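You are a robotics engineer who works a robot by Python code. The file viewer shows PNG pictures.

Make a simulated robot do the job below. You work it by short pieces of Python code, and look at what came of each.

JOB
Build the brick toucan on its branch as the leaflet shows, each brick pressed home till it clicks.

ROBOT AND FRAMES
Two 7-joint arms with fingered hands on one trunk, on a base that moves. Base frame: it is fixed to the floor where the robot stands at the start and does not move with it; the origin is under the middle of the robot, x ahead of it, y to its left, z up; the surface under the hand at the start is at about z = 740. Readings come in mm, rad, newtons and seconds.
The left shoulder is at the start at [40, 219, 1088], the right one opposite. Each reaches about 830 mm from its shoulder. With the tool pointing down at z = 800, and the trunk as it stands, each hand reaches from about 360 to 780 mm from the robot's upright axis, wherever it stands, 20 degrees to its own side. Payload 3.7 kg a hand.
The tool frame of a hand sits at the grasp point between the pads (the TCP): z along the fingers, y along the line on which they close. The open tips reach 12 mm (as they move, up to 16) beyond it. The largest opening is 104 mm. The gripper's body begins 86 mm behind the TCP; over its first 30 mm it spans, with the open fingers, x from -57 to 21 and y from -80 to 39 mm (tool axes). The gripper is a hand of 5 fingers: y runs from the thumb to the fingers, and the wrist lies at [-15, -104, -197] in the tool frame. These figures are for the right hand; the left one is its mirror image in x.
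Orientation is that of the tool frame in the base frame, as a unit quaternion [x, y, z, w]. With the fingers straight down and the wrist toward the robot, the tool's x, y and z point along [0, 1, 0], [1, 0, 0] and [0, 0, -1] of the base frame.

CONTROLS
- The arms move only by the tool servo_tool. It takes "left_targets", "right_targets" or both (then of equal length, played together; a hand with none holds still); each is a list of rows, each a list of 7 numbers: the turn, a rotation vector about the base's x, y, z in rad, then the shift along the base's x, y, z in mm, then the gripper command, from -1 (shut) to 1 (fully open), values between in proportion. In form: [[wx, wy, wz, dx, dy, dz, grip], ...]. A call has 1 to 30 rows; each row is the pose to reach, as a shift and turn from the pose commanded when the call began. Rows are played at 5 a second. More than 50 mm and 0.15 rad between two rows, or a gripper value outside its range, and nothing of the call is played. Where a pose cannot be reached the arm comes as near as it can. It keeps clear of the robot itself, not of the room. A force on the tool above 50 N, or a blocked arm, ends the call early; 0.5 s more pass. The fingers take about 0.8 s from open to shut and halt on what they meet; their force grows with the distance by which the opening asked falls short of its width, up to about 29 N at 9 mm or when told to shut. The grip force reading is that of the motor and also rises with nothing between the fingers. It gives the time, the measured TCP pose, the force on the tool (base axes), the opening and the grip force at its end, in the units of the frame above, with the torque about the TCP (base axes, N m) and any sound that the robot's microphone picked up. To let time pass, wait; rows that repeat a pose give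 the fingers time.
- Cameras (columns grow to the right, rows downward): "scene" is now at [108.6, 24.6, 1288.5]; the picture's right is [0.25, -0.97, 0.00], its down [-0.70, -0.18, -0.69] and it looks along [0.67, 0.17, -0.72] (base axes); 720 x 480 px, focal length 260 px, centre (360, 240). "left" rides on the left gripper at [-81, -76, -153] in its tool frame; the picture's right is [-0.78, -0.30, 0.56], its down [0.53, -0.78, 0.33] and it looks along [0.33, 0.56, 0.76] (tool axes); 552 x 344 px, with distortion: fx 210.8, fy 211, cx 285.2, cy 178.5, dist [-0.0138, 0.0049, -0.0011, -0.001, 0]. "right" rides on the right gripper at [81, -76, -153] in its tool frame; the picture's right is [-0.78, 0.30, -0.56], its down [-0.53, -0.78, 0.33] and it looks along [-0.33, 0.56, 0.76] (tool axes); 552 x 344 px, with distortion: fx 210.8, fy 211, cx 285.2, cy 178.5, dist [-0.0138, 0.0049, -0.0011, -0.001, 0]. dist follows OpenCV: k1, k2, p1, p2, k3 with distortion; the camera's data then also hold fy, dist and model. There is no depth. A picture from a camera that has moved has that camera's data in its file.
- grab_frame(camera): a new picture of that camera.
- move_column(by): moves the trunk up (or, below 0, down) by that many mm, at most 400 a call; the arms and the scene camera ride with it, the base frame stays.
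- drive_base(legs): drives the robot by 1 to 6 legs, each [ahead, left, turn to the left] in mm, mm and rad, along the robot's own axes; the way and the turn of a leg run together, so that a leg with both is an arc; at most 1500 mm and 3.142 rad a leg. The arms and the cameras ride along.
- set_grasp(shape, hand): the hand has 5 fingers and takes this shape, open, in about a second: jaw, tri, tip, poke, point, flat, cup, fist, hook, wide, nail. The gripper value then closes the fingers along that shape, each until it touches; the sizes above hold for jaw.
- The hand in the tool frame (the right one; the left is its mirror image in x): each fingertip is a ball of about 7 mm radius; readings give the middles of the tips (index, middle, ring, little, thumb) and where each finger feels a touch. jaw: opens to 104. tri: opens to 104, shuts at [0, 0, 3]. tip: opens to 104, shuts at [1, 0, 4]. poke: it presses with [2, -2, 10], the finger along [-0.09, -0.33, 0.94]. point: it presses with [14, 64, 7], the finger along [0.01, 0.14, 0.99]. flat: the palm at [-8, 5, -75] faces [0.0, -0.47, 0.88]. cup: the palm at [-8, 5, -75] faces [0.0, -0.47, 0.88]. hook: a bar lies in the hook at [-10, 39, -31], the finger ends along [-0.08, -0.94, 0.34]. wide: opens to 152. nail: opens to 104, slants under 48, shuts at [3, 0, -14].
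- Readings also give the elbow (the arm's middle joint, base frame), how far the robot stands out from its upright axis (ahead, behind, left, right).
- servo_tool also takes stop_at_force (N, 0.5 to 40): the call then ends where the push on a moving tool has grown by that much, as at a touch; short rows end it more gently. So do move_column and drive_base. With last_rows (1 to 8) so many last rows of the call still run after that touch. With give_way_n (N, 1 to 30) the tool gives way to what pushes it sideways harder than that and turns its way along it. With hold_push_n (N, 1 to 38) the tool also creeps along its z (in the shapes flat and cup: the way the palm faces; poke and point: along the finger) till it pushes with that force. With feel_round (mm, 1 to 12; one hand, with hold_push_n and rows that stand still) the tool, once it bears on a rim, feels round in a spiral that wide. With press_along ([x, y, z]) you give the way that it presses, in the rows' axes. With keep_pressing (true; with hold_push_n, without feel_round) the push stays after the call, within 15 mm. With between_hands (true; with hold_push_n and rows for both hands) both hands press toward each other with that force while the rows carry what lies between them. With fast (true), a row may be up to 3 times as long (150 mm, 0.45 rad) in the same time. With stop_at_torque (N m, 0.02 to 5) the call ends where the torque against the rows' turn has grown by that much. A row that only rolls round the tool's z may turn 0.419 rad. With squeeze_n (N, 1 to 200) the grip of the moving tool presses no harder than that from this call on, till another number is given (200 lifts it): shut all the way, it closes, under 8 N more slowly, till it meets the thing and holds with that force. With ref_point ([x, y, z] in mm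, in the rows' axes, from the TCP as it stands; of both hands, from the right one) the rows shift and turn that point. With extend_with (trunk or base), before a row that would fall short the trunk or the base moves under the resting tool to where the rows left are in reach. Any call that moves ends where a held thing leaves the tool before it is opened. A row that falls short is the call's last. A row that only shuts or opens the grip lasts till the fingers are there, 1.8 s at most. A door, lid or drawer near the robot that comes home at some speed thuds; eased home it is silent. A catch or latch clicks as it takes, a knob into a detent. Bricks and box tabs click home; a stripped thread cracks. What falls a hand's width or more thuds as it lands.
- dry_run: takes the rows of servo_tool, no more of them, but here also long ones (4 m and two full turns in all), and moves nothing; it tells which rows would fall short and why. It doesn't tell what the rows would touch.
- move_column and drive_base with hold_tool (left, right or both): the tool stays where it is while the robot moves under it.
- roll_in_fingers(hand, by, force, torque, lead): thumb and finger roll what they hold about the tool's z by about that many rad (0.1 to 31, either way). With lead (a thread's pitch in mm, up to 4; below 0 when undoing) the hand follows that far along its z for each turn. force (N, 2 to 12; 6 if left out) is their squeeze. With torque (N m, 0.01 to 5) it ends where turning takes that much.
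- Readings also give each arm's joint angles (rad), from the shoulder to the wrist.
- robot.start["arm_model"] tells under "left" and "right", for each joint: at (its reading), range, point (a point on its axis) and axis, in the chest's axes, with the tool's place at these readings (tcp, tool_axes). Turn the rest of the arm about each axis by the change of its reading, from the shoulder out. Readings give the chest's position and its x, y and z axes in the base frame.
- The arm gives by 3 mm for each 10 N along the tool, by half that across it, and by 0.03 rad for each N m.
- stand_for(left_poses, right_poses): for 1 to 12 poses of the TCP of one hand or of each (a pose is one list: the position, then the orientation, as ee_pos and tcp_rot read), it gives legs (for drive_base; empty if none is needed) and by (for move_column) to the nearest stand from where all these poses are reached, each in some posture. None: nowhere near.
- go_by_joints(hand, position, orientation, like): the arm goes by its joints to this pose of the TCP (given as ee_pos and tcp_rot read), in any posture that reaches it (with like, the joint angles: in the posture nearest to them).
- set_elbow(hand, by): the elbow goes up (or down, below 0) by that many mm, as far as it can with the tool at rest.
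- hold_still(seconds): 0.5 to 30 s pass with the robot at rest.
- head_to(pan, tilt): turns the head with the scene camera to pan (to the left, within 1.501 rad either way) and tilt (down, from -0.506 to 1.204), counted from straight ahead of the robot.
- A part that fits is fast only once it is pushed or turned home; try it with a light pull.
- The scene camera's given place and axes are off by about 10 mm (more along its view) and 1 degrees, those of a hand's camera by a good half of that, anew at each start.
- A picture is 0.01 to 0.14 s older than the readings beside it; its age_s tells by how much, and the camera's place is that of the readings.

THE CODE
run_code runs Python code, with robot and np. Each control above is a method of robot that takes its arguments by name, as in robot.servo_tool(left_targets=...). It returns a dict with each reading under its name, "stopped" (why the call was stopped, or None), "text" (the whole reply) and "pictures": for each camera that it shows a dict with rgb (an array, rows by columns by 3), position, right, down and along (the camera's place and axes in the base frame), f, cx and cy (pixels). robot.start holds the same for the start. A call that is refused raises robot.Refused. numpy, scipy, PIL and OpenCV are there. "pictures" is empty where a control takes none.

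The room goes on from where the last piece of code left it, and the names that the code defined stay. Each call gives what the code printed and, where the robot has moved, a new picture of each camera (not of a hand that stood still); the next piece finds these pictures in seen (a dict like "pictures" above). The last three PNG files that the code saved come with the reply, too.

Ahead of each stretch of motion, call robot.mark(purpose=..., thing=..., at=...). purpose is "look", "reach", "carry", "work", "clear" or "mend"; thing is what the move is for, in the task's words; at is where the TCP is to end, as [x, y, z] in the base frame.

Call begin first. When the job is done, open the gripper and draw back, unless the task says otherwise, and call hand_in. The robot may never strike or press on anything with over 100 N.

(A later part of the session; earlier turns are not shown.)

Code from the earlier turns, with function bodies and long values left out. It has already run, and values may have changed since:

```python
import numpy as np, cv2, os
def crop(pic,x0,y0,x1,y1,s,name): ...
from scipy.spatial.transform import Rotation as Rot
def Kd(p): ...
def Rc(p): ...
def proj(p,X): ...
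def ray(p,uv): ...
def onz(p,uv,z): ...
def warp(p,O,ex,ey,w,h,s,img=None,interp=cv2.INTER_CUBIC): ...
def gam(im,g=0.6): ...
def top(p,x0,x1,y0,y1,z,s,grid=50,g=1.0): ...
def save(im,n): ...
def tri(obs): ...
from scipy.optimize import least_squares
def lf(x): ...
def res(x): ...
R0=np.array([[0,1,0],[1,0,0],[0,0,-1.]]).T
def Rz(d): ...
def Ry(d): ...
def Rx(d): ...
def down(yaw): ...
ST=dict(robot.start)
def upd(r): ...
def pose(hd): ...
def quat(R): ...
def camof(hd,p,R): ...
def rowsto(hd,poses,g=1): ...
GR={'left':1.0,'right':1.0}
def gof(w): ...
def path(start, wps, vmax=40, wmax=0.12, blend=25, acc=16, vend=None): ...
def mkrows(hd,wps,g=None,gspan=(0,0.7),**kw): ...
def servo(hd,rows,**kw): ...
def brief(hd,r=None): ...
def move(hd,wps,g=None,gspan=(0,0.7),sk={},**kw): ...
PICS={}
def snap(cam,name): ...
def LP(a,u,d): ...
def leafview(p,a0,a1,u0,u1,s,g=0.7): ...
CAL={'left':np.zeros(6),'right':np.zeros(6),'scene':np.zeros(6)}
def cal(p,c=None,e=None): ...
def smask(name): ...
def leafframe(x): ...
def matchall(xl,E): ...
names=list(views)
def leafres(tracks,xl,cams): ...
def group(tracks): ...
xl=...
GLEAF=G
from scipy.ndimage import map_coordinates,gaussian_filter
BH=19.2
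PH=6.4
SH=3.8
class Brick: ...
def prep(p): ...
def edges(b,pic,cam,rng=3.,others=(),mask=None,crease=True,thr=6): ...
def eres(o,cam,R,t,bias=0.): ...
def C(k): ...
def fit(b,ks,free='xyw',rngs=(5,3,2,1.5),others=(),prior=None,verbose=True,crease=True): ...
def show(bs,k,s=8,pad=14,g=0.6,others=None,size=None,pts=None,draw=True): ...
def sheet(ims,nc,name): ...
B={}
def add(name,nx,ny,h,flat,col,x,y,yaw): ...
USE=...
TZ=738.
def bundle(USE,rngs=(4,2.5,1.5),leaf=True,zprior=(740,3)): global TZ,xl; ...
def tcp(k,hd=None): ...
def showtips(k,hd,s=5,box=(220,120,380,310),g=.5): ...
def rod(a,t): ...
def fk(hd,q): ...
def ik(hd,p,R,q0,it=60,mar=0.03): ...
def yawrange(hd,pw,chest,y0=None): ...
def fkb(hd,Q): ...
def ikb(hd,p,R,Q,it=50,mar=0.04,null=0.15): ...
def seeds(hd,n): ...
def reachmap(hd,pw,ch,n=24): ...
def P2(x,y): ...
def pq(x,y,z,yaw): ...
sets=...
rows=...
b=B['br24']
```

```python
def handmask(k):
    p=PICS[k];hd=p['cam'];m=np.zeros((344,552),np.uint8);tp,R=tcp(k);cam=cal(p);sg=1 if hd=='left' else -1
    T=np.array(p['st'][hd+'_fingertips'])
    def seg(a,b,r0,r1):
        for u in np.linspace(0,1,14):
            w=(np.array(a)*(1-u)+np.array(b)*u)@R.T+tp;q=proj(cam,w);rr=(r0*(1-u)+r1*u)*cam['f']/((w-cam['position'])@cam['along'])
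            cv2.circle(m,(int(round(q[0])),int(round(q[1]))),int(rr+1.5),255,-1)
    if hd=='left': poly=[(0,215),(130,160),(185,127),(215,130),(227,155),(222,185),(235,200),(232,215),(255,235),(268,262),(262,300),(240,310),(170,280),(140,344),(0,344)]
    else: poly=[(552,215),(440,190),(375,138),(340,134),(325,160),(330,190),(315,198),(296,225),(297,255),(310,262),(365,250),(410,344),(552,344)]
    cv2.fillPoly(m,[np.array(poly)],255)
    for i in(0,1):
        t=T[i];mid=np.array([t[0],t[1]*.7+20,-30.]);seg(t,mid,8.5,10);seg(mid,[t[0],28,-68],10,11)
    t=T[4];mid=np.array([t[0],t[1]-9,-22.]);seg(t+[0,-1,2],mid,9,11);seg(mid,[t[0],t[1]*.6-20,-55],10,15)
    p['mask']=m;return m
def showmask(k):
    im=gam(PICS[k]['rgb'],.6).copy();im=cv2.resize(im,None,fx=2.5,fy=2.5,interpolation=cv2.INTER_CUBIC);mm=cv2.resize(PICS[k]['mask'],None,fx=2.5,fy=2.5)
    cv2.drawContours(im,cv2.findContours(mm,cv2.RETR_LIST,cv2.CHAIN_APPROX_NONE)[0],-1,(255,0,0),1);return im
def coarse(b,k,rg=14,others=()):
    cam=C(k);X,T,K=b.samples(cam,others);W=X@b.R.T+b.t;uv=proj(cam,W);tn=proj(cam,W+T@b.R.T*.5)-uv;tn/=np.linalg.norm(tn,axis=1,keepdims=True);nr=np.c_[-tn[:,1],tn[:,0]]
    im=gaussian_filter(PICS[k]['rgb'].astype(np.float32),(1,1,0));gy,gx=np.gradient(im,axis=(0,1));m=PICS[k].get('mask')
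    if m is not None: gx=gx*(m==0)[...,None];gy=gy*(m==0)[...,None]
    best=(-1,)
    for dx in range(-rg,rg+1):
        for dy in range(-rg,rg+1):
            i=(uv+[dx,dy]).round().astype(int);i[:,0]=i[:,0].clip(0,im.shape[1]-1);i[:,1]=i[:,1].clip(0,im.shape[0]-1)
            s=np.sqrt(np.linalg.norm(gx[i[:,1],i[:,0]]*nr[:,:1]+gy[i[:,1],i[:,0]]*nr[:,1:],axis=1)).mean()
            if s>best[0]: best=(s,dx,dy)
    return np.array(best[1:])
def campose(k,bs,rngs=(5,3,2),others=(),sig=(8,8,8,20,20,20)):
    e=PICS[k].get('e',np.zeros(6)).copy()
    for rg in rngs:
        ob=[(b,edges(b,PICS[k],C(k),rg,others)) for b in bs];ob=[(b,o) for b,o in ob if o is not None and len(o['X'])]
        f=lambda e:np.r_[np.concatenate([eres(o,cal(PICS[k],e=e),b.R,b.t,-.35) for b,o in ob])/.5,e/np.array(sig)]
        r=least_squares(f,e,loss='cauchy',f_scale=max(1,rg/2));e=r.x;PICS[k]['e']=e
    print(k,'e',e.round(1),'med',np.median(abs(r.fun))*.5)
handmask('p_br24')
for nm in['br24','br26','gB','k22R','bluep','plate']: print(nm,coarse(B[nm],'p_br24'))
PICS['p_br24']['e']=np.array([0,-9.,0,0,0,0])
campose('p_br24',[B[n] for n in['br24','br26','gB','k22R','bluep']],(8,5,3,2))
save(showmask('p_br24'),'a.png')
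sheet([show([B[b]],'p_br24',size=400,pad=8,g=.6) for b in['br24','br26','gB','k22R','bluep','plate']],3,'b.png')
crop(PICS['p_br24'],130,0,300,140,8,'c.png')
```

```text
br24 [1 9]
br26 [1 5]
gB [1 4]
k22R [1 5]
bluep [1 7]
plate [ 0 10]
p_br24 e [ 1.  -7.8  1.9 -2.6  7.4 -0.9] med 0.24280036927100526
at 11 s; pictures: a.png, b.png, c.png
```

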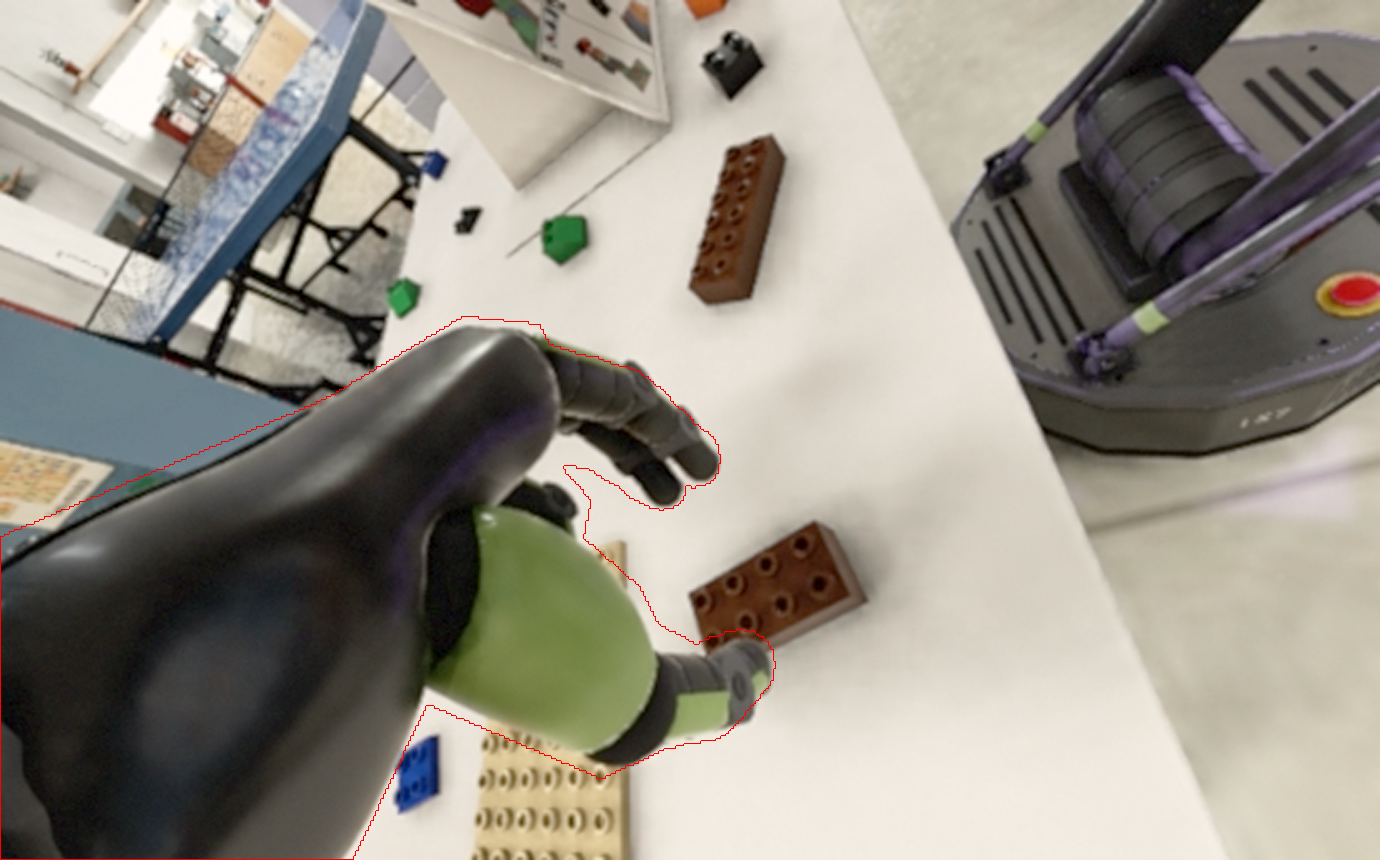

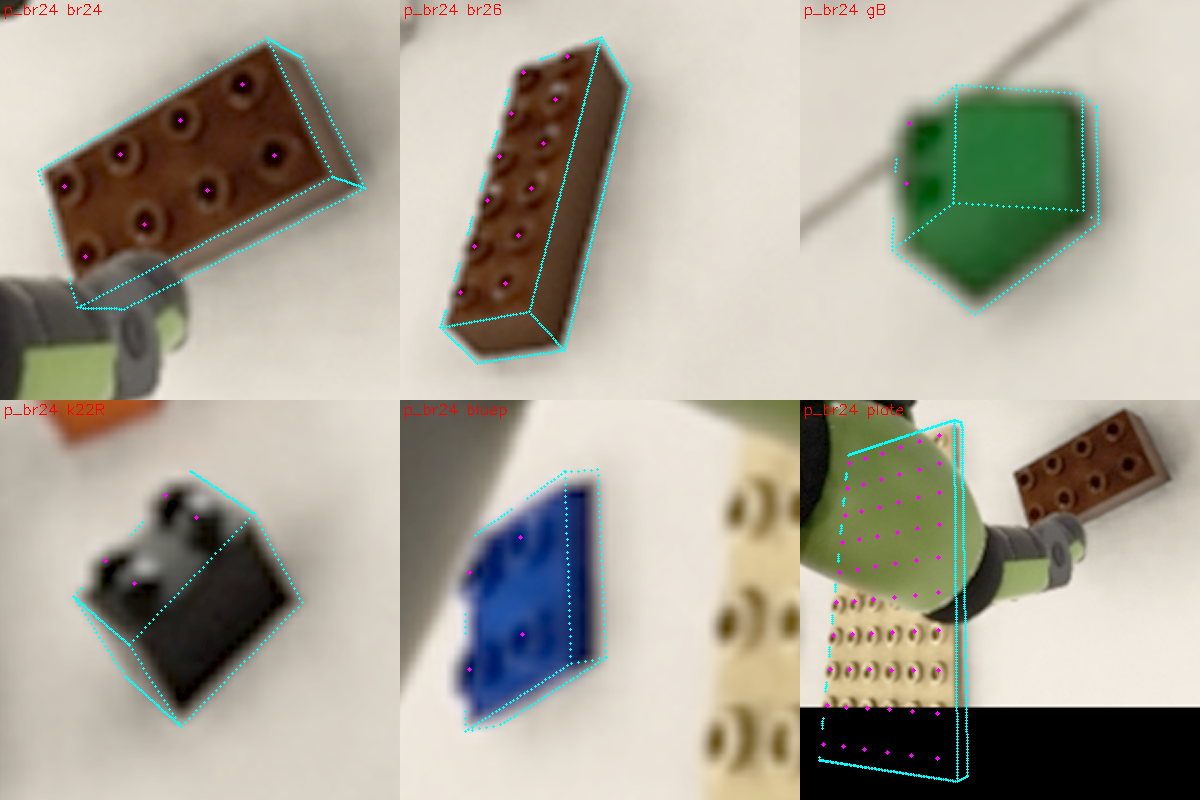

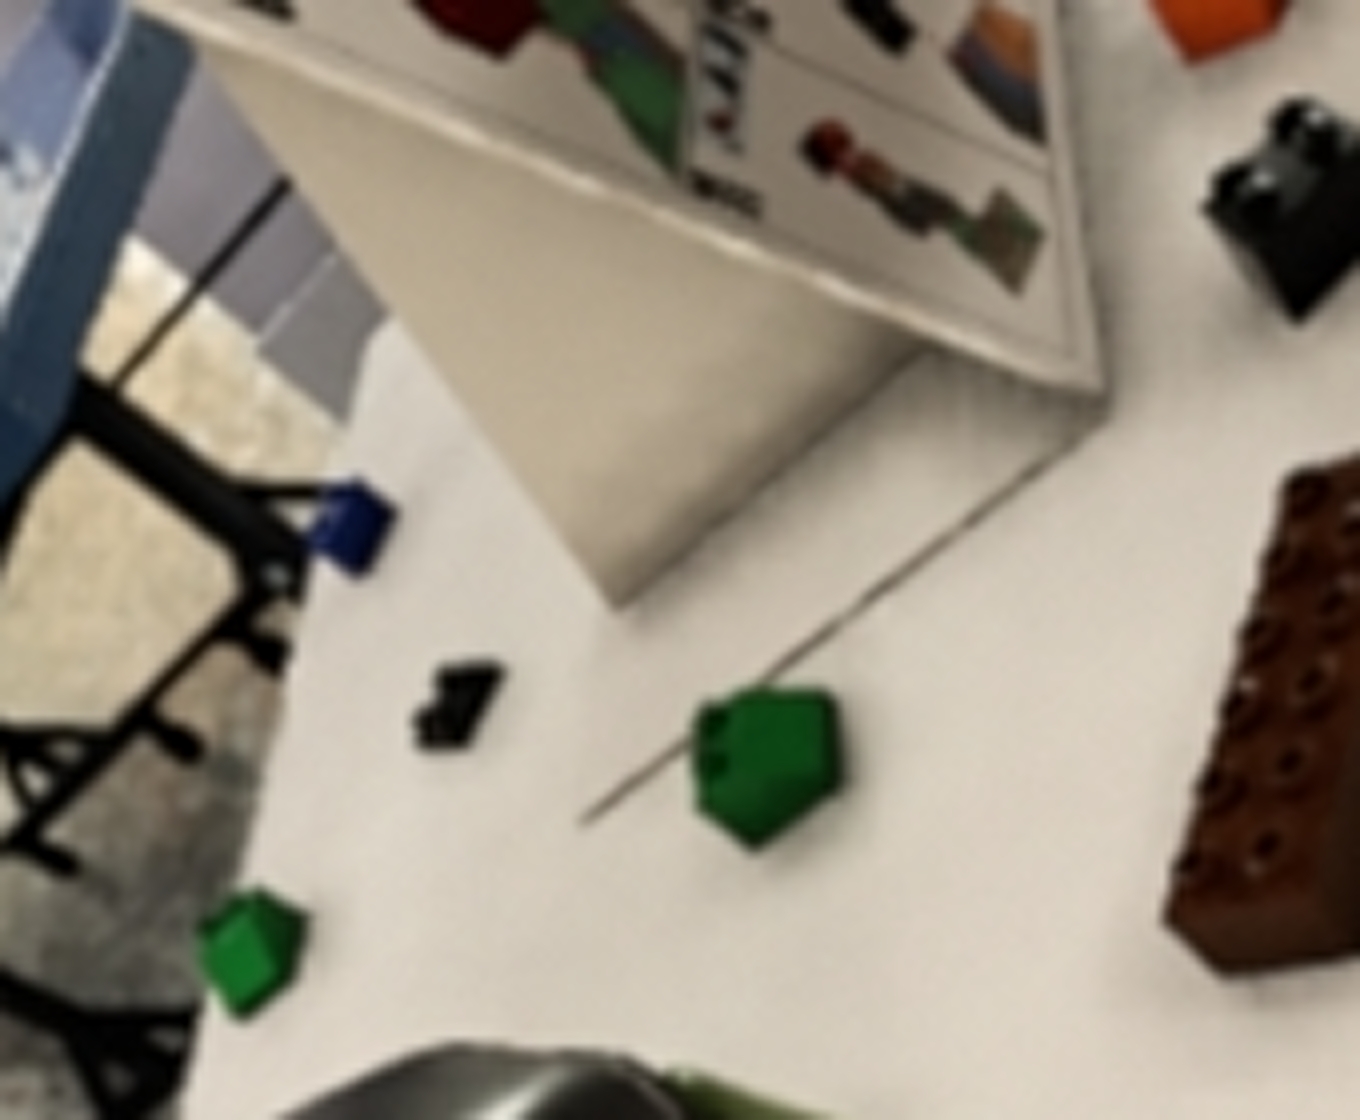

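```python
TIPS=[('p_br24',0,(279.0,184.2)),('p_br24',1,(264.8,194.4)),('leaf3',0,(277.8,204.8)),('leaf3',1,(291.2,213.5))]
EXTRA=[]  # (picture, obs, R_tool, t_tool, sigma): bricks with known pose in the tool frame
ESIG=np.array([.6,.6,.6,2,2,2])
def bundle(USE,rngs=(2.5,1.5),leaf=True,zprior=(740,3),quiet=False):
    global TZ,xl
    ks=sorted({k for v in USE.values() for k in v}|(set(names) if leaf else set()));bs=list(USE);cn=['left','right','scene']
    for rg in rngs:
        cams={k:C(k) for k in ks};ob={(b,k):edges(B[b],PICS[k],cams[k],rg) for b in bs for k in USE[b]};ob={k:o for k,o in ob.items() if o is not None and len(o['X'])}
        x0=np.r_[np.concatenate([CAL[c] for c in cn]),TZ,xl[0],xl[3:],-.3,-.3,np.concatenate([PICS[k].get('e',np.zeros(6)) for k in ks]),np.concatenate([[*B[b].t[:2],B[b].yaw] for b in bs])]
        i0=24;i1=i0+6*len(ks)
        def f(x):
            cc={c:x[6*i:6*i+6] for i,c in enumerate(cn)};cams={k:cal(PICS[k],cc[PICS[k]['cam']],x[i0+6*i:i0+6*i+6]) for i,k in enumerate(ks)}
            ps={b:(Rz(x[i1+3*i+2]),np.array([x[i1+3*i],x[i1+3*i+1],x[18]])) for i,b in enumerate(bs)}
            out=[eres(o,cams[k],*ps[b],x[23 if PICS[k]['cam']=='scene' else 22])/.7 for (b,k),o in ob.items()]
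            if leaf: out.append(leafres(GLEAF,np.array([x[19],xl[1],xl[2],x[20],x[21]]),cams)/.6)
            return np.concatenate(out)
        def pr(x):
            cc={c:x[6*i:6*i+6] for i,c in enumerate(cn)};tr=[]
            for k,i,uv in TIPS:
                hd=PICS[k]['cam'];tp,R=tcp(k);tr.append((proj(cal(PICS[k],cc[hd]),np.array(PICS[k]['st'][hd+'_fingertips'][i])@R.T+tp)-uv)/1.0)
            return np.r_[np.concatenate(tr),x[:12]/np.tile([3.5,3.5,6,6,6,6],2),x[12:18]/[7,7,10,12,12,12],(x[18]-zprior[0])/zprior[1],x[22:24]/.3,(x[i0:i1].reshape(-1,6)/ESIG).ravel()]
        x=x0.copy()
        for it in range(4):
            r0=f(x);wt=1/np.sqrt(1+(r0/max(1,rg/2))**2);F=lambda x:np.r_[f(x)*wt,pr(x)];r1=F(x)
            J=np.array([(F(x+np.eye(len(x))[i]*1e-4)-r1)/1e-4 for i in range(len(x))]).T
            Hs=J.T@J+1e-4*np.eye(len(x));x=x-np.linalg.solve(Hs,J.T@r1)
        for i,c in enumerate(cn): CAL[c]=x[6*i:6*i+6].copy()
        TZ=x[18];xl=np.array([x[19],xl[1],xl[2],x[20],x[21]])
        for i,k in enumerate(ks): PICS[k]['e']=x[i0+6*i:i0+6*i+6].copy()
        for i,b in enumerate(bs): B[b].set(x[i1+3*i],x[i1+3*i+1],TZ,x[i1+3*i+2])
    print('TZ',round(TZ,1),'bias',x[22:24].round(2),{c:CAL[c].round(1).tolist() for c in cn},'med',np.median(abs(r0))*.7);print('sd',np.sqrt(np.diag(np.linalg.inv(Hs)))[:19].round(1))
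    print('tips',pr(x)[:2*len(TIPS)].round(1));print({k:PICS[k]['e'].round(1).tolist() for k in ks})
    for b in bs: print(b,B[b].t.round(1),round(B[b].yaw,1),end=' | ')
    print()
for nm in['br24','br26','gB','k22R','bluep','plate']: USE[nm].append('p_br24')
bundle(USE,(3,2,1.5))
```

```text
TZ 741.2 bias [-0.41 -0.35] {'left': [3.1, -1.2, 16.7, -2.8, -3.7, -0.2], 'right': [2.2, -0.1, -5.1, 6.6, -4.5, -1.2], 'scene': [2.8, 3.2, 16.2, 8.4, -4.9, 9.7]} med 0.13028260480754028
sd [0.6 0.6 1.1 1.8 1.7 1.8 0.6 0.6 1.1 1.8 1.5 1.7 1.1 1.  1.1 1.9 2.1 1.9
 1.1]
tips [-0.1  1.7  0.7  0.7  0.7  0.4  1.1 -0. ]
{'leaf1': [-0.7, 0.4, 1.1, 0.9, -0.7, 1.6], 'leaf2': [0.5, -0.3, -0.3, -0.2, -0.8, -0.6], 'leaf3': [-0.7, 0.2, -1.1, 1.2, 1.8, -0.5], 'p_br24': [0.0, -1.1, 0.1, -2.8, 2.4, 0.5], 's2': [0.0, -0.0, -0.1, 0.2, -0.0, 0.3], 's3': [-0.0, 0.0, 0.1, 0.0, -0.1, -0.0], 'start_left': [-0.2, 0.1, 0.1, 0.5, -2.3, -0.7], 'start_right': [0.3, -0.5, 0.2, -1.5, 0.8, -0.8]}
beak [321.5 -25.3 741.2] -124.9 | gA [ 331.9 -235.   741.2] -20.9 | white [ 332.6 -308.3  741.2] 45.3 | k22R [325.9 105.3 741.2] 18.9 | br26 [339.9 248.9 741.2] 67.3 | br24 [351.8 455.6 741.2] 14.4 | gB [484.7 154.7 741.2] -177.3 | k22L [480.6 296.4 741.2] -24.0 | ksA [557.1 347.1 741.2] 159.0 | k26 [642.9 335.1 741.2] -74.2 | red [711.8 197.1 741.2] -18.0 | gC [732.  346.  741.2] -144.2 | br22 [691.8 458.3 741.2] 62.3 | bluep [591.5 507.7 741.2] 15.9 | or23 [563.3 625.8 741.2] -23.6 | ksB [409.4 627.7 741.2] -174.9 | plate [482.5 486.9 741.2] -90.3 |
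at 11 s; pictures: none, as the robot has not moved
```

```python
b=B['br24'];fit(b,['p_br24'])
GH=16.5
robot.mark(purpose='reach',thing='brown 2x4 brick',at=(b.t+[0,0,GH]).tolist())
r=move('left',[(b.t+[0,0,40],down(b.yaw-90)),(b.t+[0,0,GH],down(b.yaw-90))],vmax=16,acc=8,blend=10,sk=dict(stop_at_force=6))
print('target',b.t+[0,0,GH],b.yaw-90)
snap('left','g_br24');handmask('g_br24');save(show([b],'g_br24',size=700,pad=30),'a.png')
```

```text
br24 [351.5 455.6 741.2] rpy [ 0.   0.  14.4] n 167 med 0.11 bias -0.59 sd [0.12 0.07 0.22]
left t 12.8 p [350.6 454.7 756.8] rpy [ -0.2   0.1 -75.4] F [-0.5, -0.2, 0.4] T [0.0, 0.03, -0.02] w 53.2 gf 0.1 stopped None
target [351.49605937 455.57669572 757.73728481] -75.61010056314878
at 13 s; pictures: scene, left, a.png
```

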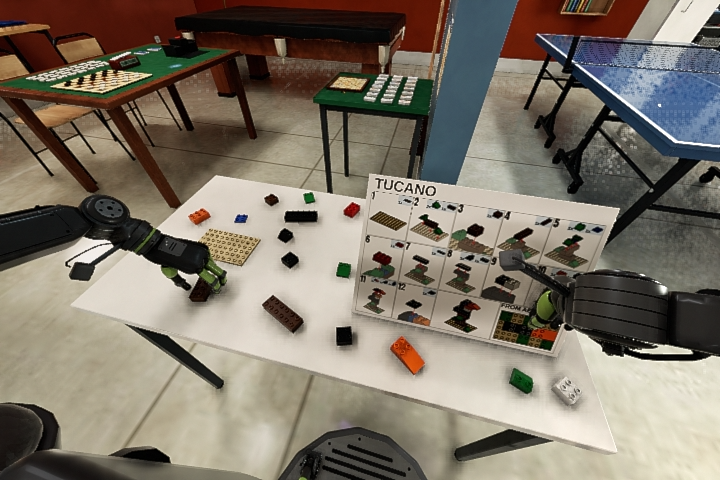

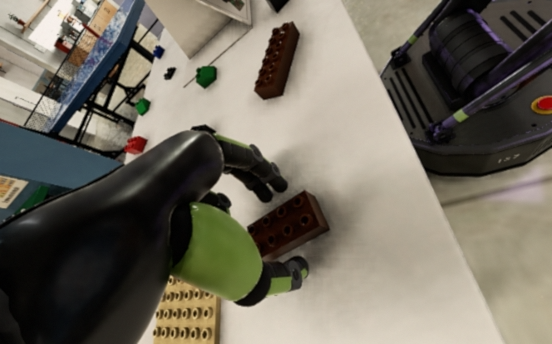

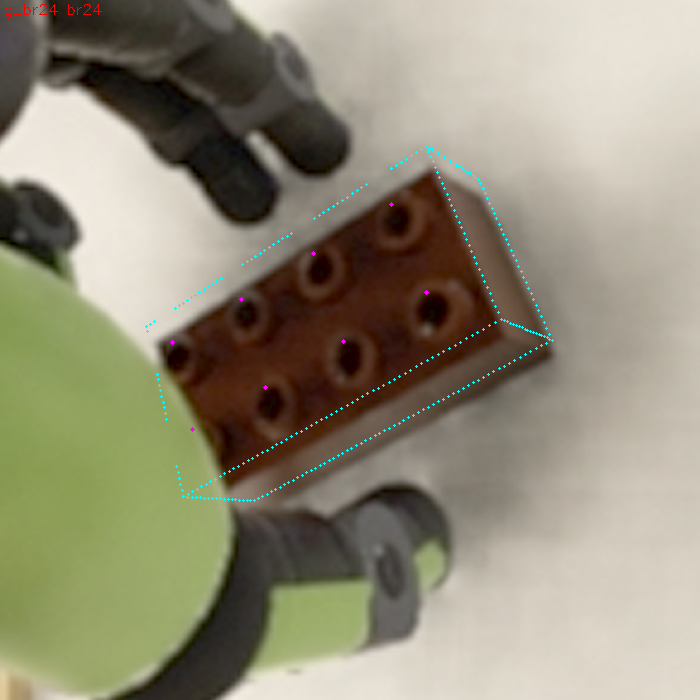

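```python
PICS['g_br24']['e']=np.array([0,-2.,0,0,0,0]);campose('g_br24',[B[n] for n in['br24','br26','gB','plate']],(4,3,2))
for nm in['br24','br26','gB','plate']: USE[nm].append('g_br24')
bundle(USE,(2,1.5))
def intool(b,k):
    p,R=tcp(k);return R.T@b.R,R.T@(b.t-p)
def ptool(b,k):
    Rt,tt=intool(b,k);print(b.name,'in tool',tt.round(1),'rot',Rot.from_matrix(np.diag([1,-1,-1])@Rt).as_euler('xyz',degrees=True).round(1))
ptool(B['br24'],'g_br24')
def grip(hd,w,n=1,**kw):
    g=gof(w);r=servo(hd,[[0,0,0,0,0,0,g]]*n,**kw);brief(hd);print(ST[hd+'_fingertips']);return r
import copy
B0={k:copy.deepcopy(v) for k,v in B.items()}
r=grip('left',0,1)
print([l for l in r['text'].split('\n') if 'touch' in l or 'sound' in l])
snap('left','h_br24');handmask('h_br24')
H=copy.deepcopy(B['br24']);fit(H,['h_br24']);ptool(H,'h_br24');save(show([H],'h_br24',size=700,pad=30),'a.png')
```

```text
g_br24 e [-0.9 -2.1  1.1 -3.6  0.   3.3] med 0.14368517070717657
TZ 740.5 bias [-0.4  -0.34] {'left': [2.8, -1.0, 17.2, -4.2, -3.9, 0.6], 'right': [2.0, -0.1, -4.8, 6.7, -4.5, -1.7], 'scene': [2.8, 3.4, 16.1, 8.2, -4.8, 9.3]} med 0.12902977824198886
sd [0.6 0.5 1.1 1.6 1.5 1.7 0.6 0.6 1.1 1.8 1.5 1.7 1.  1.  1.  1.9 2.1 1.9
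 1. ]
tips [ 0.2  1.7  0.9  0.8  0.9  0.4  1.3 -0. ]
{'g_br24': [-0.5, -0.9, 0.7, -2.9, 0.3, 1.9], 'leaf1': [-0.7, 0.3, 1.1, 0.9, -0.6, 1.5], 'leaf2': [0.3, -0.2, -0.3, -0.2, -0.7, -0.6], 'leaf3': [-0.7, 0.3, -1.0, 1.3, 1.8, -0.5], 'p_br24': [0.4, -0.3, -0.5, -1.4, 2.1, -0.3], 's2': [0.0, -0.0, -0.1, 0.2, -0.0, 0.3], 's3': [0.0, 0.0, 0.1, 0.0, -0.1, -0.0], 'start_left': [-0.3, 0.2, -0.1, 1.7, -1.9, -1.6], 'start_right': [0.3, -0.6, 0.1, -1.6, 0.9, -0.8]}
beak [321.7 -25.2 740.5] -124.9 | gA [ 331.9 -235.1  740.5] -20.9 | white [ 332.6 -308.6  740.5] 45.4 | k22R [326.  105.6 740.5] 18.9 | br26 [340.1 249.4 740.5] 67.4 | br24 [352.  456.5 740.5] 14.4 | gB [485.2 155.  740.5] -177.3 | k22L [481.  297.  740.5] -24.0 | ksA [557.8 347.7 740.5] 159.0 | k26 [643.7 335.8 740.5] -74.2 | red [712.6 197.5 740.5] -18.0 | gC [732.9 346.6 740.5] -144.2 | br22 [692.8 459.2 740.5] 62.3 | bluep [592.2 508.7 740.5] 15.9 | or23 [564.1 627.1 740.5] -23.6 | ksB [409.9 629.  740.5] -174.9 | plate [483.1 487.7 740.5] -90.4 | 
br24 in tool [ 1.9 -1.4 16.3] rot [-0.1 -0.2 -0.1]
left t 14.9 p [350.6 455.  757.2] rpy [ -0.2   0.1 -75.4] F [-0.2, -0.3, -0.5] T [-0.03, -0.01, -0.01] w 23.4 gf 29.2 stopped None
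[[-8.1, 17.9, 3.6], [8.6, 17.6, 3.7], [23.4, -6.4, -61.2], [35.9, -7.4, -66.9], [0.0, -21.7, 1.7]]
['left_touch: [[-7.2, 14.2, 3.5], [9.2, 14.1, 3.7], -, -, [-0.1, -17.1, 3.0]]']
br24 [351.4 457.5 740.5] rpy [ 0.   0.  14.8] n 101 med 0.05 bias -0.42 sd [0.13 0.14 0.33]
br24 in tool [ 1.5 -2.1 16.7] rot [-0.1 -0.2  0.2]
at 15 s; pictures: scene, left, a.png
```

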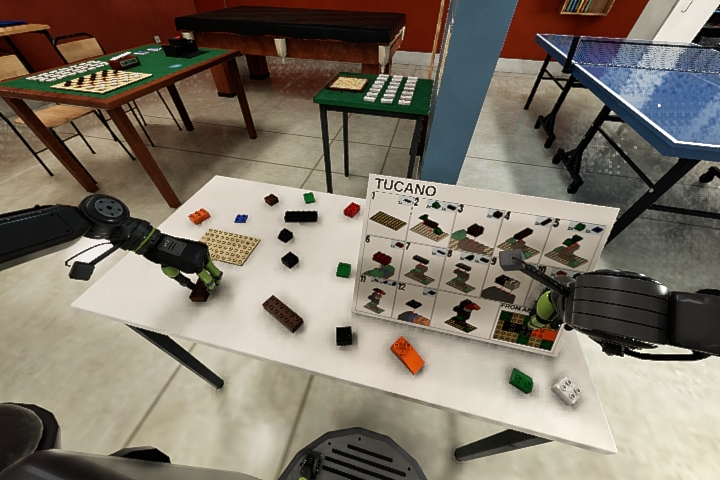

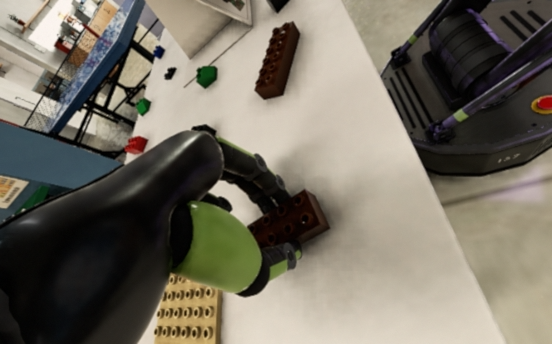

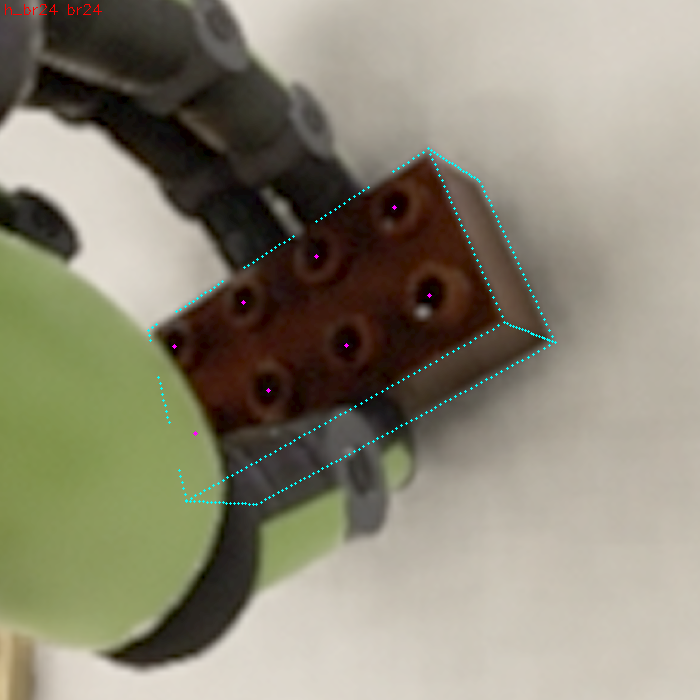

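```python
T3=1/3
# slot: (c centre, r centre, level, yaw of the brick's +x in the plate frame)
SLOT={'g1':(1.5,1.5,0,180),'br24':(5.5,3.5,0,0),'g2':(9.5,5.5,0,0),'br22':(5.5,3.5,1,0),'br26':(5.5,3.5,2,90),
'g3':(5.5,1.5,3,90),'bluep':(5.5,3.5,3,0),'g4':(5.5,5.5,3,-90),'red':(5,3.5,3+T3,0),'k26':(4.5,3.5,4+T3,0),
'ks1':(2.5,3.5,5+T3,180),'k24':(5.5,3.5,5+T3,0),'k22a':(4.5,3.5,6+T3,0),'white':(6.5,3.5,6+T3,0),
'k22b':(4.5,3.5,7+T3,0),'or23':(7,3.5,7+T3,0),'ks2':(4.5,3.5,8+T3,180),'blue12':(6,3.5,8+T3,90),'beak':(8.5,3.5,8+T3,0),'kp':(5.5,3.5,9+T3,0)}
PL=copy.deepcopy(B['plate'])
def slotpose(s,extra=0):
    c,r,l,y=SLOT[s];return PL.R@Rz(y+extra),PL.t+PL.R@np.array([(c-5.5)*16,(3.5-r)*16,PH+l*BH])
HELD={}
def toolfor(hd,s,extra=0,up=0):
    Rt,tt=HELD[hd];Rw,tw=slotpose(s,extra);R=Rw@Rt.T;return tw+[0,0,up]-R@tt,R
def yawof(R): return Rot.from_matrix(R@R0.T).as_euler('xyz',degrees=True).round(2)
HELD['left']=intool(H,'h_br24')
for ex_ in(0,180): print(ex_,yawof(toolfor('left','br24',ex_)[1]))
EXT=180
p,R=toolfor('left','br24',EXT,14);print(p)
robot.mark(purpose='carry',thing='brown 2x4 brick',at=toolfor('left','br24',EXT)[0].tolist())
p0,Ra=pose('left')
r=move('left',[(p0+[0,0,50],Ra),(p+[0,0,35],R),(p,R)],vmax=30,acc=12,blend=20)
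snap('left','o_br24');handmask('o_br24')
def held(hd,k,b):
    p,R=tcp(k);Rt,tt=HELD[hd];h=copy.deepcopy(b);h.R=R@Rt;h.t=p+R@tt;return h
H=held('left','o_br24',B['br24'])
save(show([H,PL],'o_br24',size=1100,pad=10),'a.png')
```

```text
0 [-2.1000e-01  1.4000e-01  1.7942e+02]
180 [-0.21  0.14 -0.58]
[485.22980258 486.25779863 777.6       ]
left t 18.5 p [485.9 486.3 776.9] rpy [ 0.1  0.4 -0.5] F [-0.1, 0.3, 0.2] T [0.0, 0.03, 0.0] w 22.9 gf 29.1 stopped None
at 19 s; pictures: scene, left, a.png
```

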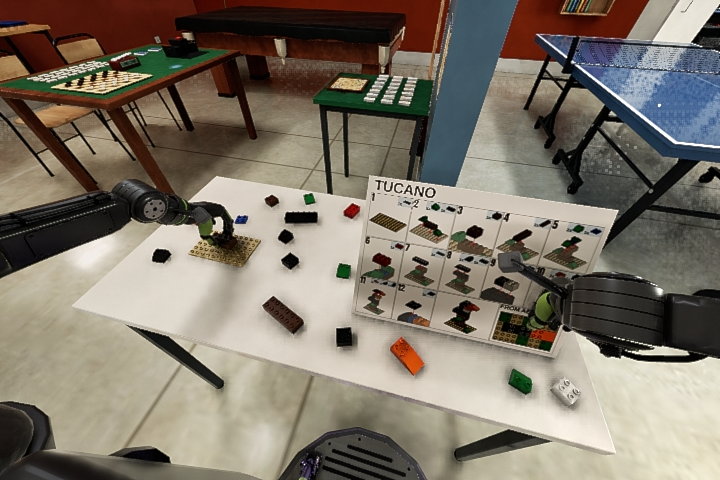

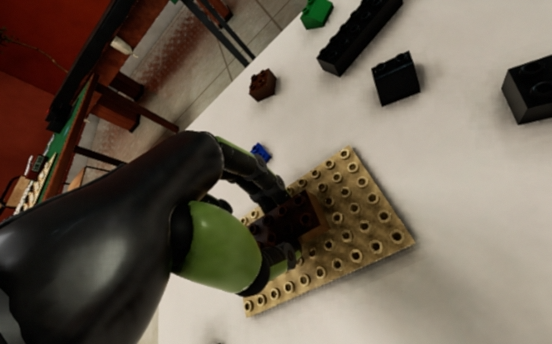

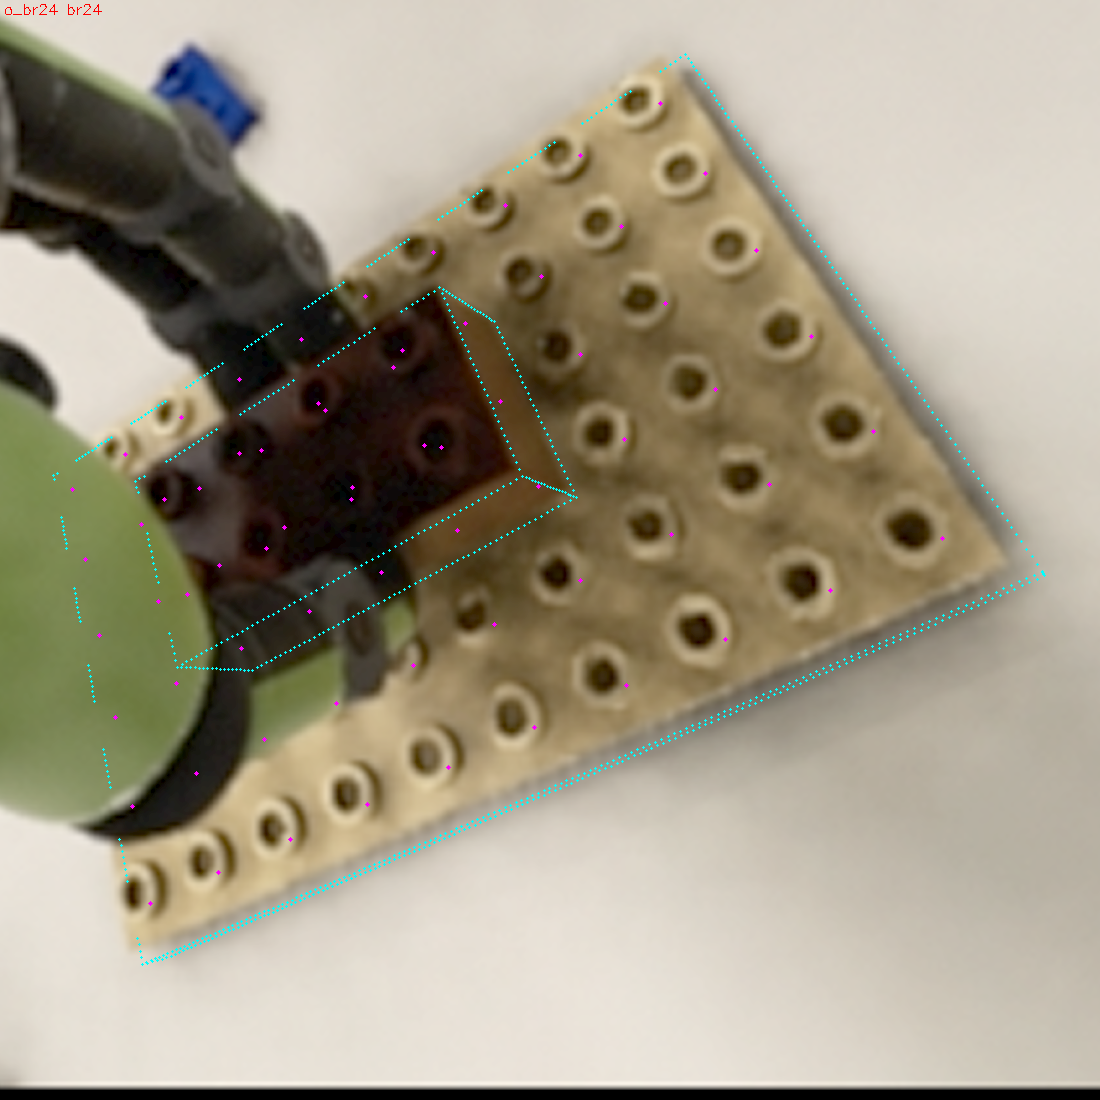

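```python
def studs(b,pic,cam,rng=3.,others=(),minq=0.55):
    X=np.c_[b.studs,np.full(len(b.studs),b.h+SH)];W=X@b.R.T+b.t;Cc=cam['position'];g=np.log(pic['rgb'].astype(np.float32).mean(2)+6);Hh,Ww=g.shape
    out=[];mask=pic.get('mask');an=np.linspace(0,2*np.pi,12,endpoint=False);ring=np.c_[np.cos(an),np.sin(an),0*an]
    for x,w in zip(X,W):
        d=w-Cc;Ld=np.linalg.norm(d)
        if -(d/Ld)@b.R[:,2]<0.5 or cam['f']/Ld<0.55: continue
        rp=w+ring@b.R.T*5.0;dd=rp-Cc;LL=np.linalg.norm(dd,axis=1)
        if any((o.hit(Cc,dd/LL[:,None],0.)<LL-1).any() for o in others if o is not b): continue
        uv=proj(cam,w);rq=proj(cam,rp)
        if not(np.isfinite(rq).all() and rq.min()>3 and rq[:,0].max()<Ww-4 and rq[:,1].max()<Hh-4): continue
        if mask is not None and mask[rq[:,1].round().astype(int),rq[:,0].round().astype(int)].any(): continue
        pin=np.vstack([proj(cam,w+ring@b.R.T*r_) for r_ in(1.0,2.0)])-uv;pout=proj(cam,w+ring@b.R.T*4.0)-uv
        gs=np.arange(-rng,rng+.01,.25);du,dv=np.meshgrid(gs,gs)
        def samp(pp): return map_coordinates(g,[uv[1]+dv[...,None]+pp[:,1],uv[0]+du[...,None]+pp[:,0]],order=1,mode='nearest')
        so=samp(pout);s=so.mean(2)-samp(pin).mean(2);j,i=np.unravel_index(s.argmax(),s.shape)
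        if min(i,j)==0 or max(i,j)==len(gs)-1 or s[j,i]<0.12: continue
        out.append((x,uv+[gs[i]+.125*(s[j,i-1]-s[j,i+1])/(s[j,i-1]-2*s[j,i]+s[j,i+1]),gs[j]+.125*(s[j-1,i]-s[j+1,i])/(s[j-1,i]-2*s[j,i]+s[j+1,i])],min(1,s[j,i]/.5)))
    if not out: return None
    X=np.repeat([o[0] for o in out],2,0);uv=np.repeat([o[1] for o in out],2,0);w=np.repeat([o[2] for o in out],2)*2.0
    return dict(X=X,K=np.zeros(len(X),int),uv=uv,n=np.tile(np.eye(2),(len(out),1)),w=w)
edges0=edges
def edges(b,pic,cam,rng=3.,others=(),mask=None,crease=True,thr=6):
    others=list(others)+[o for o in pic.get('occ',[]) if o.name!=b.name]
    a=edges0(b,pic,cam,rng,others,mask,crease,thr)
    s=studs(b,pic,cam,max(rng,2.),others) if (pic['cam']!='scene' and b.col!='k') else None
    if a is not None and b.col=='t' and s is not None: a['w']=a['w']*0.3
    if a is None or s is None: return a if s is None else s
    return {k:np.concatenate([a[k],s[k]]) for k in a}
k='o_br24';PICS[k]['occ']=[H]
H=held('left',k,B['br24']);fit(H,[k],'xyzuvw',(2,1.5),prior=dict(x=1,y=1,z=.7,u=1,v=1,w=1));ptool(H,k)
fit(PL,[k],rngs=(6,4,2));P2_=copy.deepcopy(PL);fit(P2_,[k],'xyzuvw',(2,1.5))
save(show([H,PL],k,size=1100,pad=10),'a.png')
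```

```text
br24 [484.8 488.4 760.2] rpy [ 1.  -0.7 89.9] n 75 med 0.03 bias -0.18 sd [0.47 0.37 0.66 0.69 1.24 0.56]
br24 in tool [ 2.1 -1.  16.7] rot [ 0.6 -0.6  0.4]
plate [485.6 490.8 740.5] rpy [  0.    0.  -90.2] n 442 med 0.05 bias -0.07 sd [0.08 0.08 0.09]
plate [485.6 490.5 741.9] rpy [  0.6   0.1 -90.3] n 444 med 0.04 bias -0.33 sd [0.11 0.1  0.23 0.33 0.33 0.08]
at 19 s; pictures: a.png
```

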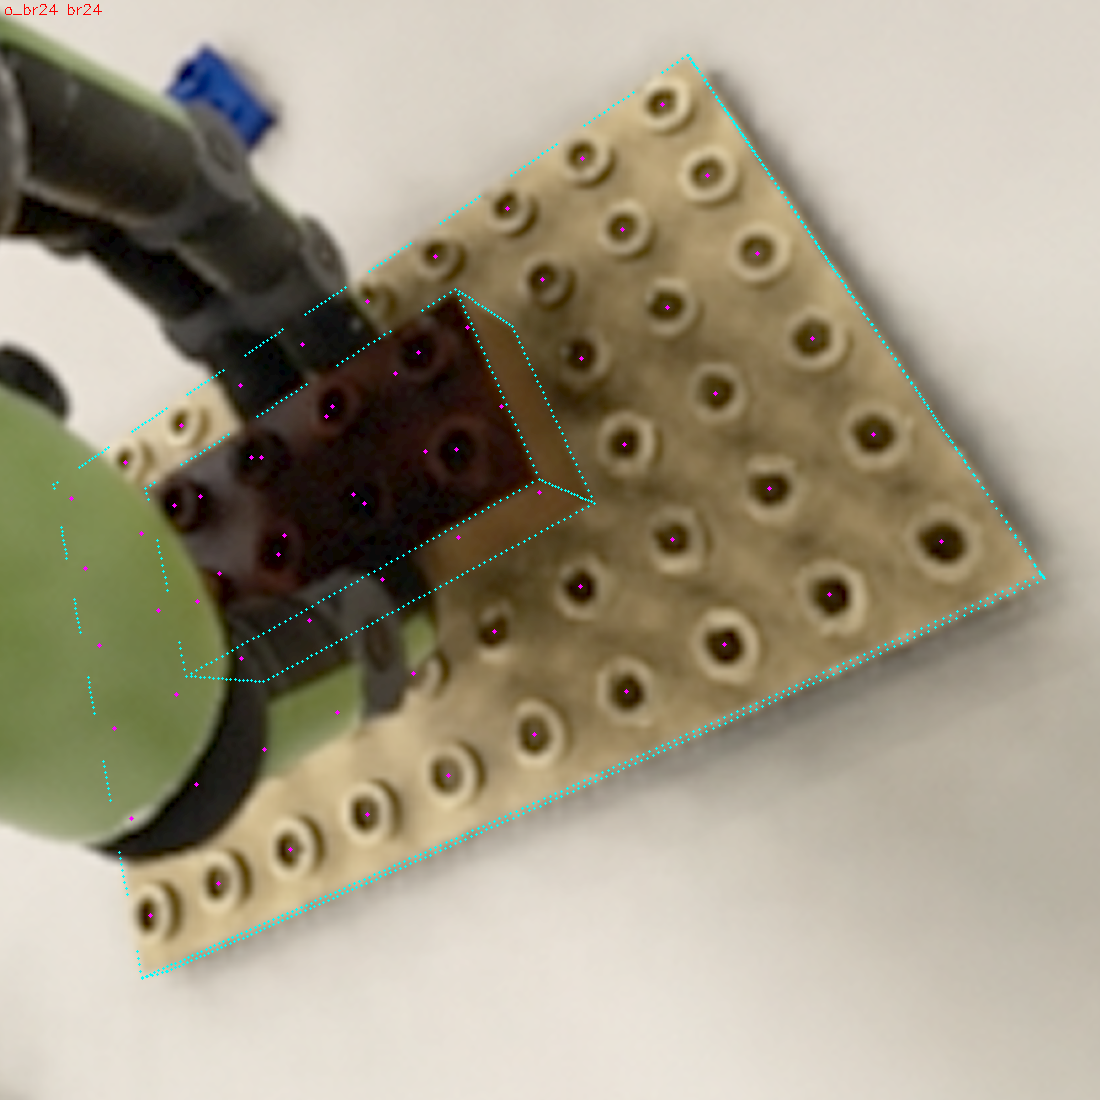

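```python
B['plate'].set(*PL.t,PL.yaw)
campose('o_br24',[B[n] for n in['plate','k22L','ksA','k26','gC','br22']],(4,3,2))
for nm in['plate','k22L','ksA','k26','gC','br22']: USE[nm].append('o_br24')
bundle(USE,(2,1.5))
k='o_br24';eb=PICS[k].pop('e')
# relative measurement in this one picture, with the mount calibration only
H=copy.deepcopy(B0['br24']);H.t[2]=TZ;fit(H,['h_br24']);ptool(H,'h_br24');HELD['left']=intool(H,'h_br24')
H=held('left',k,H);fit(H,[k],'xyw',(2,1.5),prior=dict(x=1,y=1,w=1));ptool(H,k);HELD['left']=intool(H,k);PICS[k]['occ']=[H]
PL=copy.deepcopy(B['plate']);fit(PL,[k],'xyzw',rngs=(4,2),prior=dict(z=.7))
PICS[k]['e']=eb
p,R=toolfor('left','br24',EXT);print('seat',p,yawof(R),'now',pose('left')[0])
R=down(yawof(R)[2])
robot.mark(purpose='work',thing='brown 2x4 brick',at=p.tolist())
r=move('left',[(p+[0,0,7],R),(p+[0,0,-1],R)],vmax=3,wmax=.01,acc=3,blend=1,sk=dict(stop_at_force=3))
print(r['text'])
```

```text
o_br24 e [-0.3 -0.4 -0.3  3.8 -3.1 -9.8] med 0.1133231225278354
TZ 741.2 bias [-0.39 -0.31] {'left': [2.9, -0.2, 16.1, -5.1, -2.3, 0.8], 'right': [2.0, 0.1, -6.0, 5.0, -4.8, -3.0], 'scene': [2.5, 3.6, 15.1, 6.5, -4.3, 9.1]} med 0.12247317861939673
sd [0.5 0.4 0.9 1.3 1.3 1.4 0.6 0.6 0.9 1.7 1.5 1.6 1.  1.  1.  1.8 1.9 1.8
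 0.9]
tips [ 0.4  0.9  1.2 -0.   0.9  0.4  1.3 -0.1]
{'g_br24': [-1.0, -0.8, 0.7, -3.0, -1.3, 1.2], 'leaf1': [-0.6, 0.4, 1.1, 1.0, -0.4, 1.4], 'leaf2': [0.4, -0.3, -0.2, -0.2, -0.4, -0.7], 'leaf3': [-0.7, 0.3, -0.9, 1.5, 2.0, -0.7], 'o_br24': [0.9, 1.0, 0.5, 0.2, 1.6, 1.2], 'p_br24': [0.0, -0.3, -0.7, -0.8, 1.0, -0.9], 's2': [-0.0, 0.0, -0.1, 0.2, -0.1, 0.4], 's3': [0.0, 0.0, 0.1, 0.0, -0.0, -0.1], 'start_left': [-0.5, -0.2, -0.3, 2.3, -0.1, -1.6], 'start_right': [0.1, -0.5, 0.0, -2.1, 0.1, -0.6]}
beak [321.7 -24.5 741.2] -124.8 | gA [ 331.8 -234.5  741.2] -20.9 | white [ 332.6 -308.3  741.2] 45.7 | k22R [326.  106.2 741.2] 18.9 | br26 [340.1 250.2 741.2] 67.3 | br24 [352.  457.7 741.2] 14.5 | gB [485.4 155.8 741.2] -177.3 | k22L [481.1 297.8 741.2] -23.9 | ksA [558.2 348.7 741.2] 159.5 | k26 [644.5 337.1 741.2] -73.9 | red [713.6 198.5 741.2] -18.0 | gC [734.5 348.4 741.2] -144.3 | br22 [693.8 460.9 741.2] 63.3 | bluep [592.7 510.  741.2] 16.0 | or23 [564.9 629.2 741.2] -23.6 | ksB [410.2 630.8 741.2] -175.0 | plate [483.7 490.8 741.2] -90.3 | 
br24 [351.2 458.5 741.2] rpy [ 0.   0.  14.8] n 105 med 0.07 bias -0.5 sd [0.12 0.14 0.33]
br24 in tool [ 1.5 -3.2 16. ] rot [-0.1 -0.2  0.2]
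br24 [484.  488.3 760.9] rpy [ 0.3 -0.3 89.7] n 72 med 0.04 bias -0.41 sd [0.24 0.17 0.46]
br24 in tool [ 2.  -1.8 16. ] rot [-0.1 -0.2  0.2]
plate [484.4 490.7 742.4] rpy [  0.    0.  -90.3] n 444 med 0.04 bias -0.36 sd [0.1  0.08 0.22 0.08]
seat [486.26606344 488.72047801 764.80385241] [-0.21  0.14 -0.49] now [485.9 486.3 776.9]
left t 20.3 p [487.7 487.9 767.1] rpy [ 0.2 -0.1 -0.5] F [0.8, 0.3, -0.1] T [-0.03, -0.01, -0.02] w 22.9 gf 29.0 stopped stopped in row 6 (left hand): the force on the tool changed by as much as was asked; the commanded pose now lies on the row's line, as far along as the tool got
clock: 20.3
left_ee_pos: [487.7, 487.9, 767.1]
left_tcp_rot: [0.71, 0.704, 0.002, -0.001]
left_force: [0.8, 0.3, -0.1]
left_ft_torque: [-0.03, -0.01, -0.02]
left_width: 22.9
left_finger_force: 29.0
left_shape: tri
left_fingertips: [[-8.1, 17.9, 3.6], [7.6, 18.4, 2.8], [25.1, -4.8, -64.6], [36.9, -5.4, -71.3], [0.0, -21.7, 1.7]]
left_touch: [[-6.9, 13.8, 4.0], [8.0, 14.5, 2.5], -, -, [0.6, -17.6, 2.4]]
left_joint angles: [0.977, 1.405, -1.281, 1.569, 1.312, -0.641, 0.255]
left_elbow: [104.9, 530.3, 1053.0]
right_ee_pos: [404.7, -231.0, 844.5]
right_tcp_rot: [0.858, 0.514, -0.002, 0.0]
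right_force: [0.0, 0.3, 0.2]
right_ft_torque: [0.0, -0.01, -0.01]
right_width: 4.8
right_finger_force: 0.0
right_shape: jaw
right_fingertips: [[5.3, 9.7, 3.8], [-11.7, 10.1, 4.0], [-28.4, 10.8, 0.5], [-43.3, 12.0, -11.9], [-0.3, -11.7, 3.3]]
right_joint angles: [1.772, 0.96, -1.991, 2.356, -2.278, 1.539, -1.173]
right_elbow: [232.3, -469.6, 1119.8]
left joints allow a turn about the tool's z of: [1.571, -2.967]
trunk travel left (down, up): [-326.0, 145.0]
robot x, y, heading: [-0.6, -0.9, 0.005]
stands out: [544.0, 386.0, 586.0, 538.0]
chest position: [0.6, 1.7, 1088.5]
chest axes: [[1.0, 0.0, -0.001], [0.0, 1.0, -0.001], [0.001, 0.001, 1.0]]
head pan, tilt: [0.25, 0.806]
stopped in row 6 (left hand): the force on the tool changed by as much as was asked; the commanded pose now lies on the row's line, as far along as the tool got
at 20 s; pictures: scene, left
```

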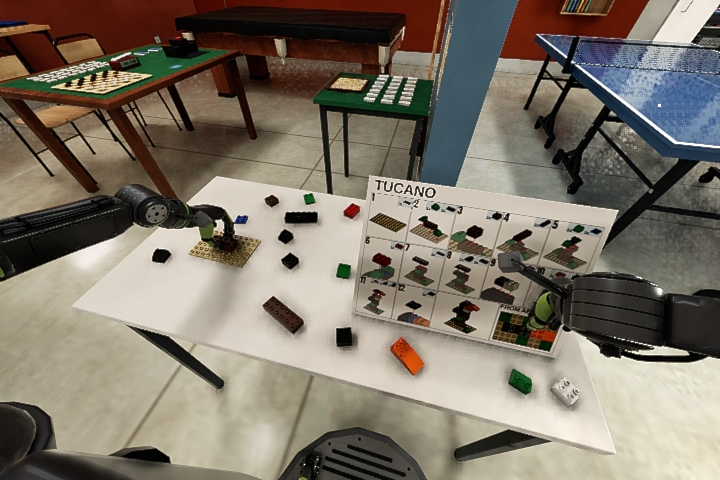

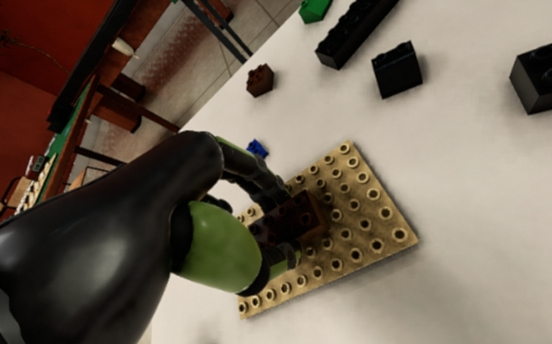

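```python
def rel(h,s,extra):
    Rw,tw=slotpose(s,extra);print('  off slot: world',(h.t-tw).round(1),'rot',Rot.from_matrix(h.R@Rw.T).as_euler('xyz',degrees=True).round(1))
k='t_br24';snap('left',k);handmask(k)
H=held('left',k,H);fit(H,[k],'xyw',(2,1.5),prior=dict(x=1,y=1,w=1));ptool(H,k);PICS[k]['occ']=[H]
fit(PL,[k],'xyzw',rngs=(4,2),prior=dict(z=.7));rel(H,'br24',EXT)
save(show([H,PL],k,size=1000,pad=10),'a.png')
```

```text
br24 [486.2 489.3 751.1] rpy [-0.2 -0.5 89.6] n 63 med 0.04 bias -0.5 sd [0.25 0.17 0.45]
br24 in tool [ 1.3 -1.6 16. ] rot [-0.1 -0.2  0.1]
plate [485.7 489.1 741.8] rpy [  0.    0.  -90.5] n 374 med 0.04 bias -0.39 sd [0.09 0.07 0.21 0.08]
  off slot: world [0.5 0.2 2.9] rot [ 0.5 -0.2  0.1]
at 20 s; pictures: a.png
```

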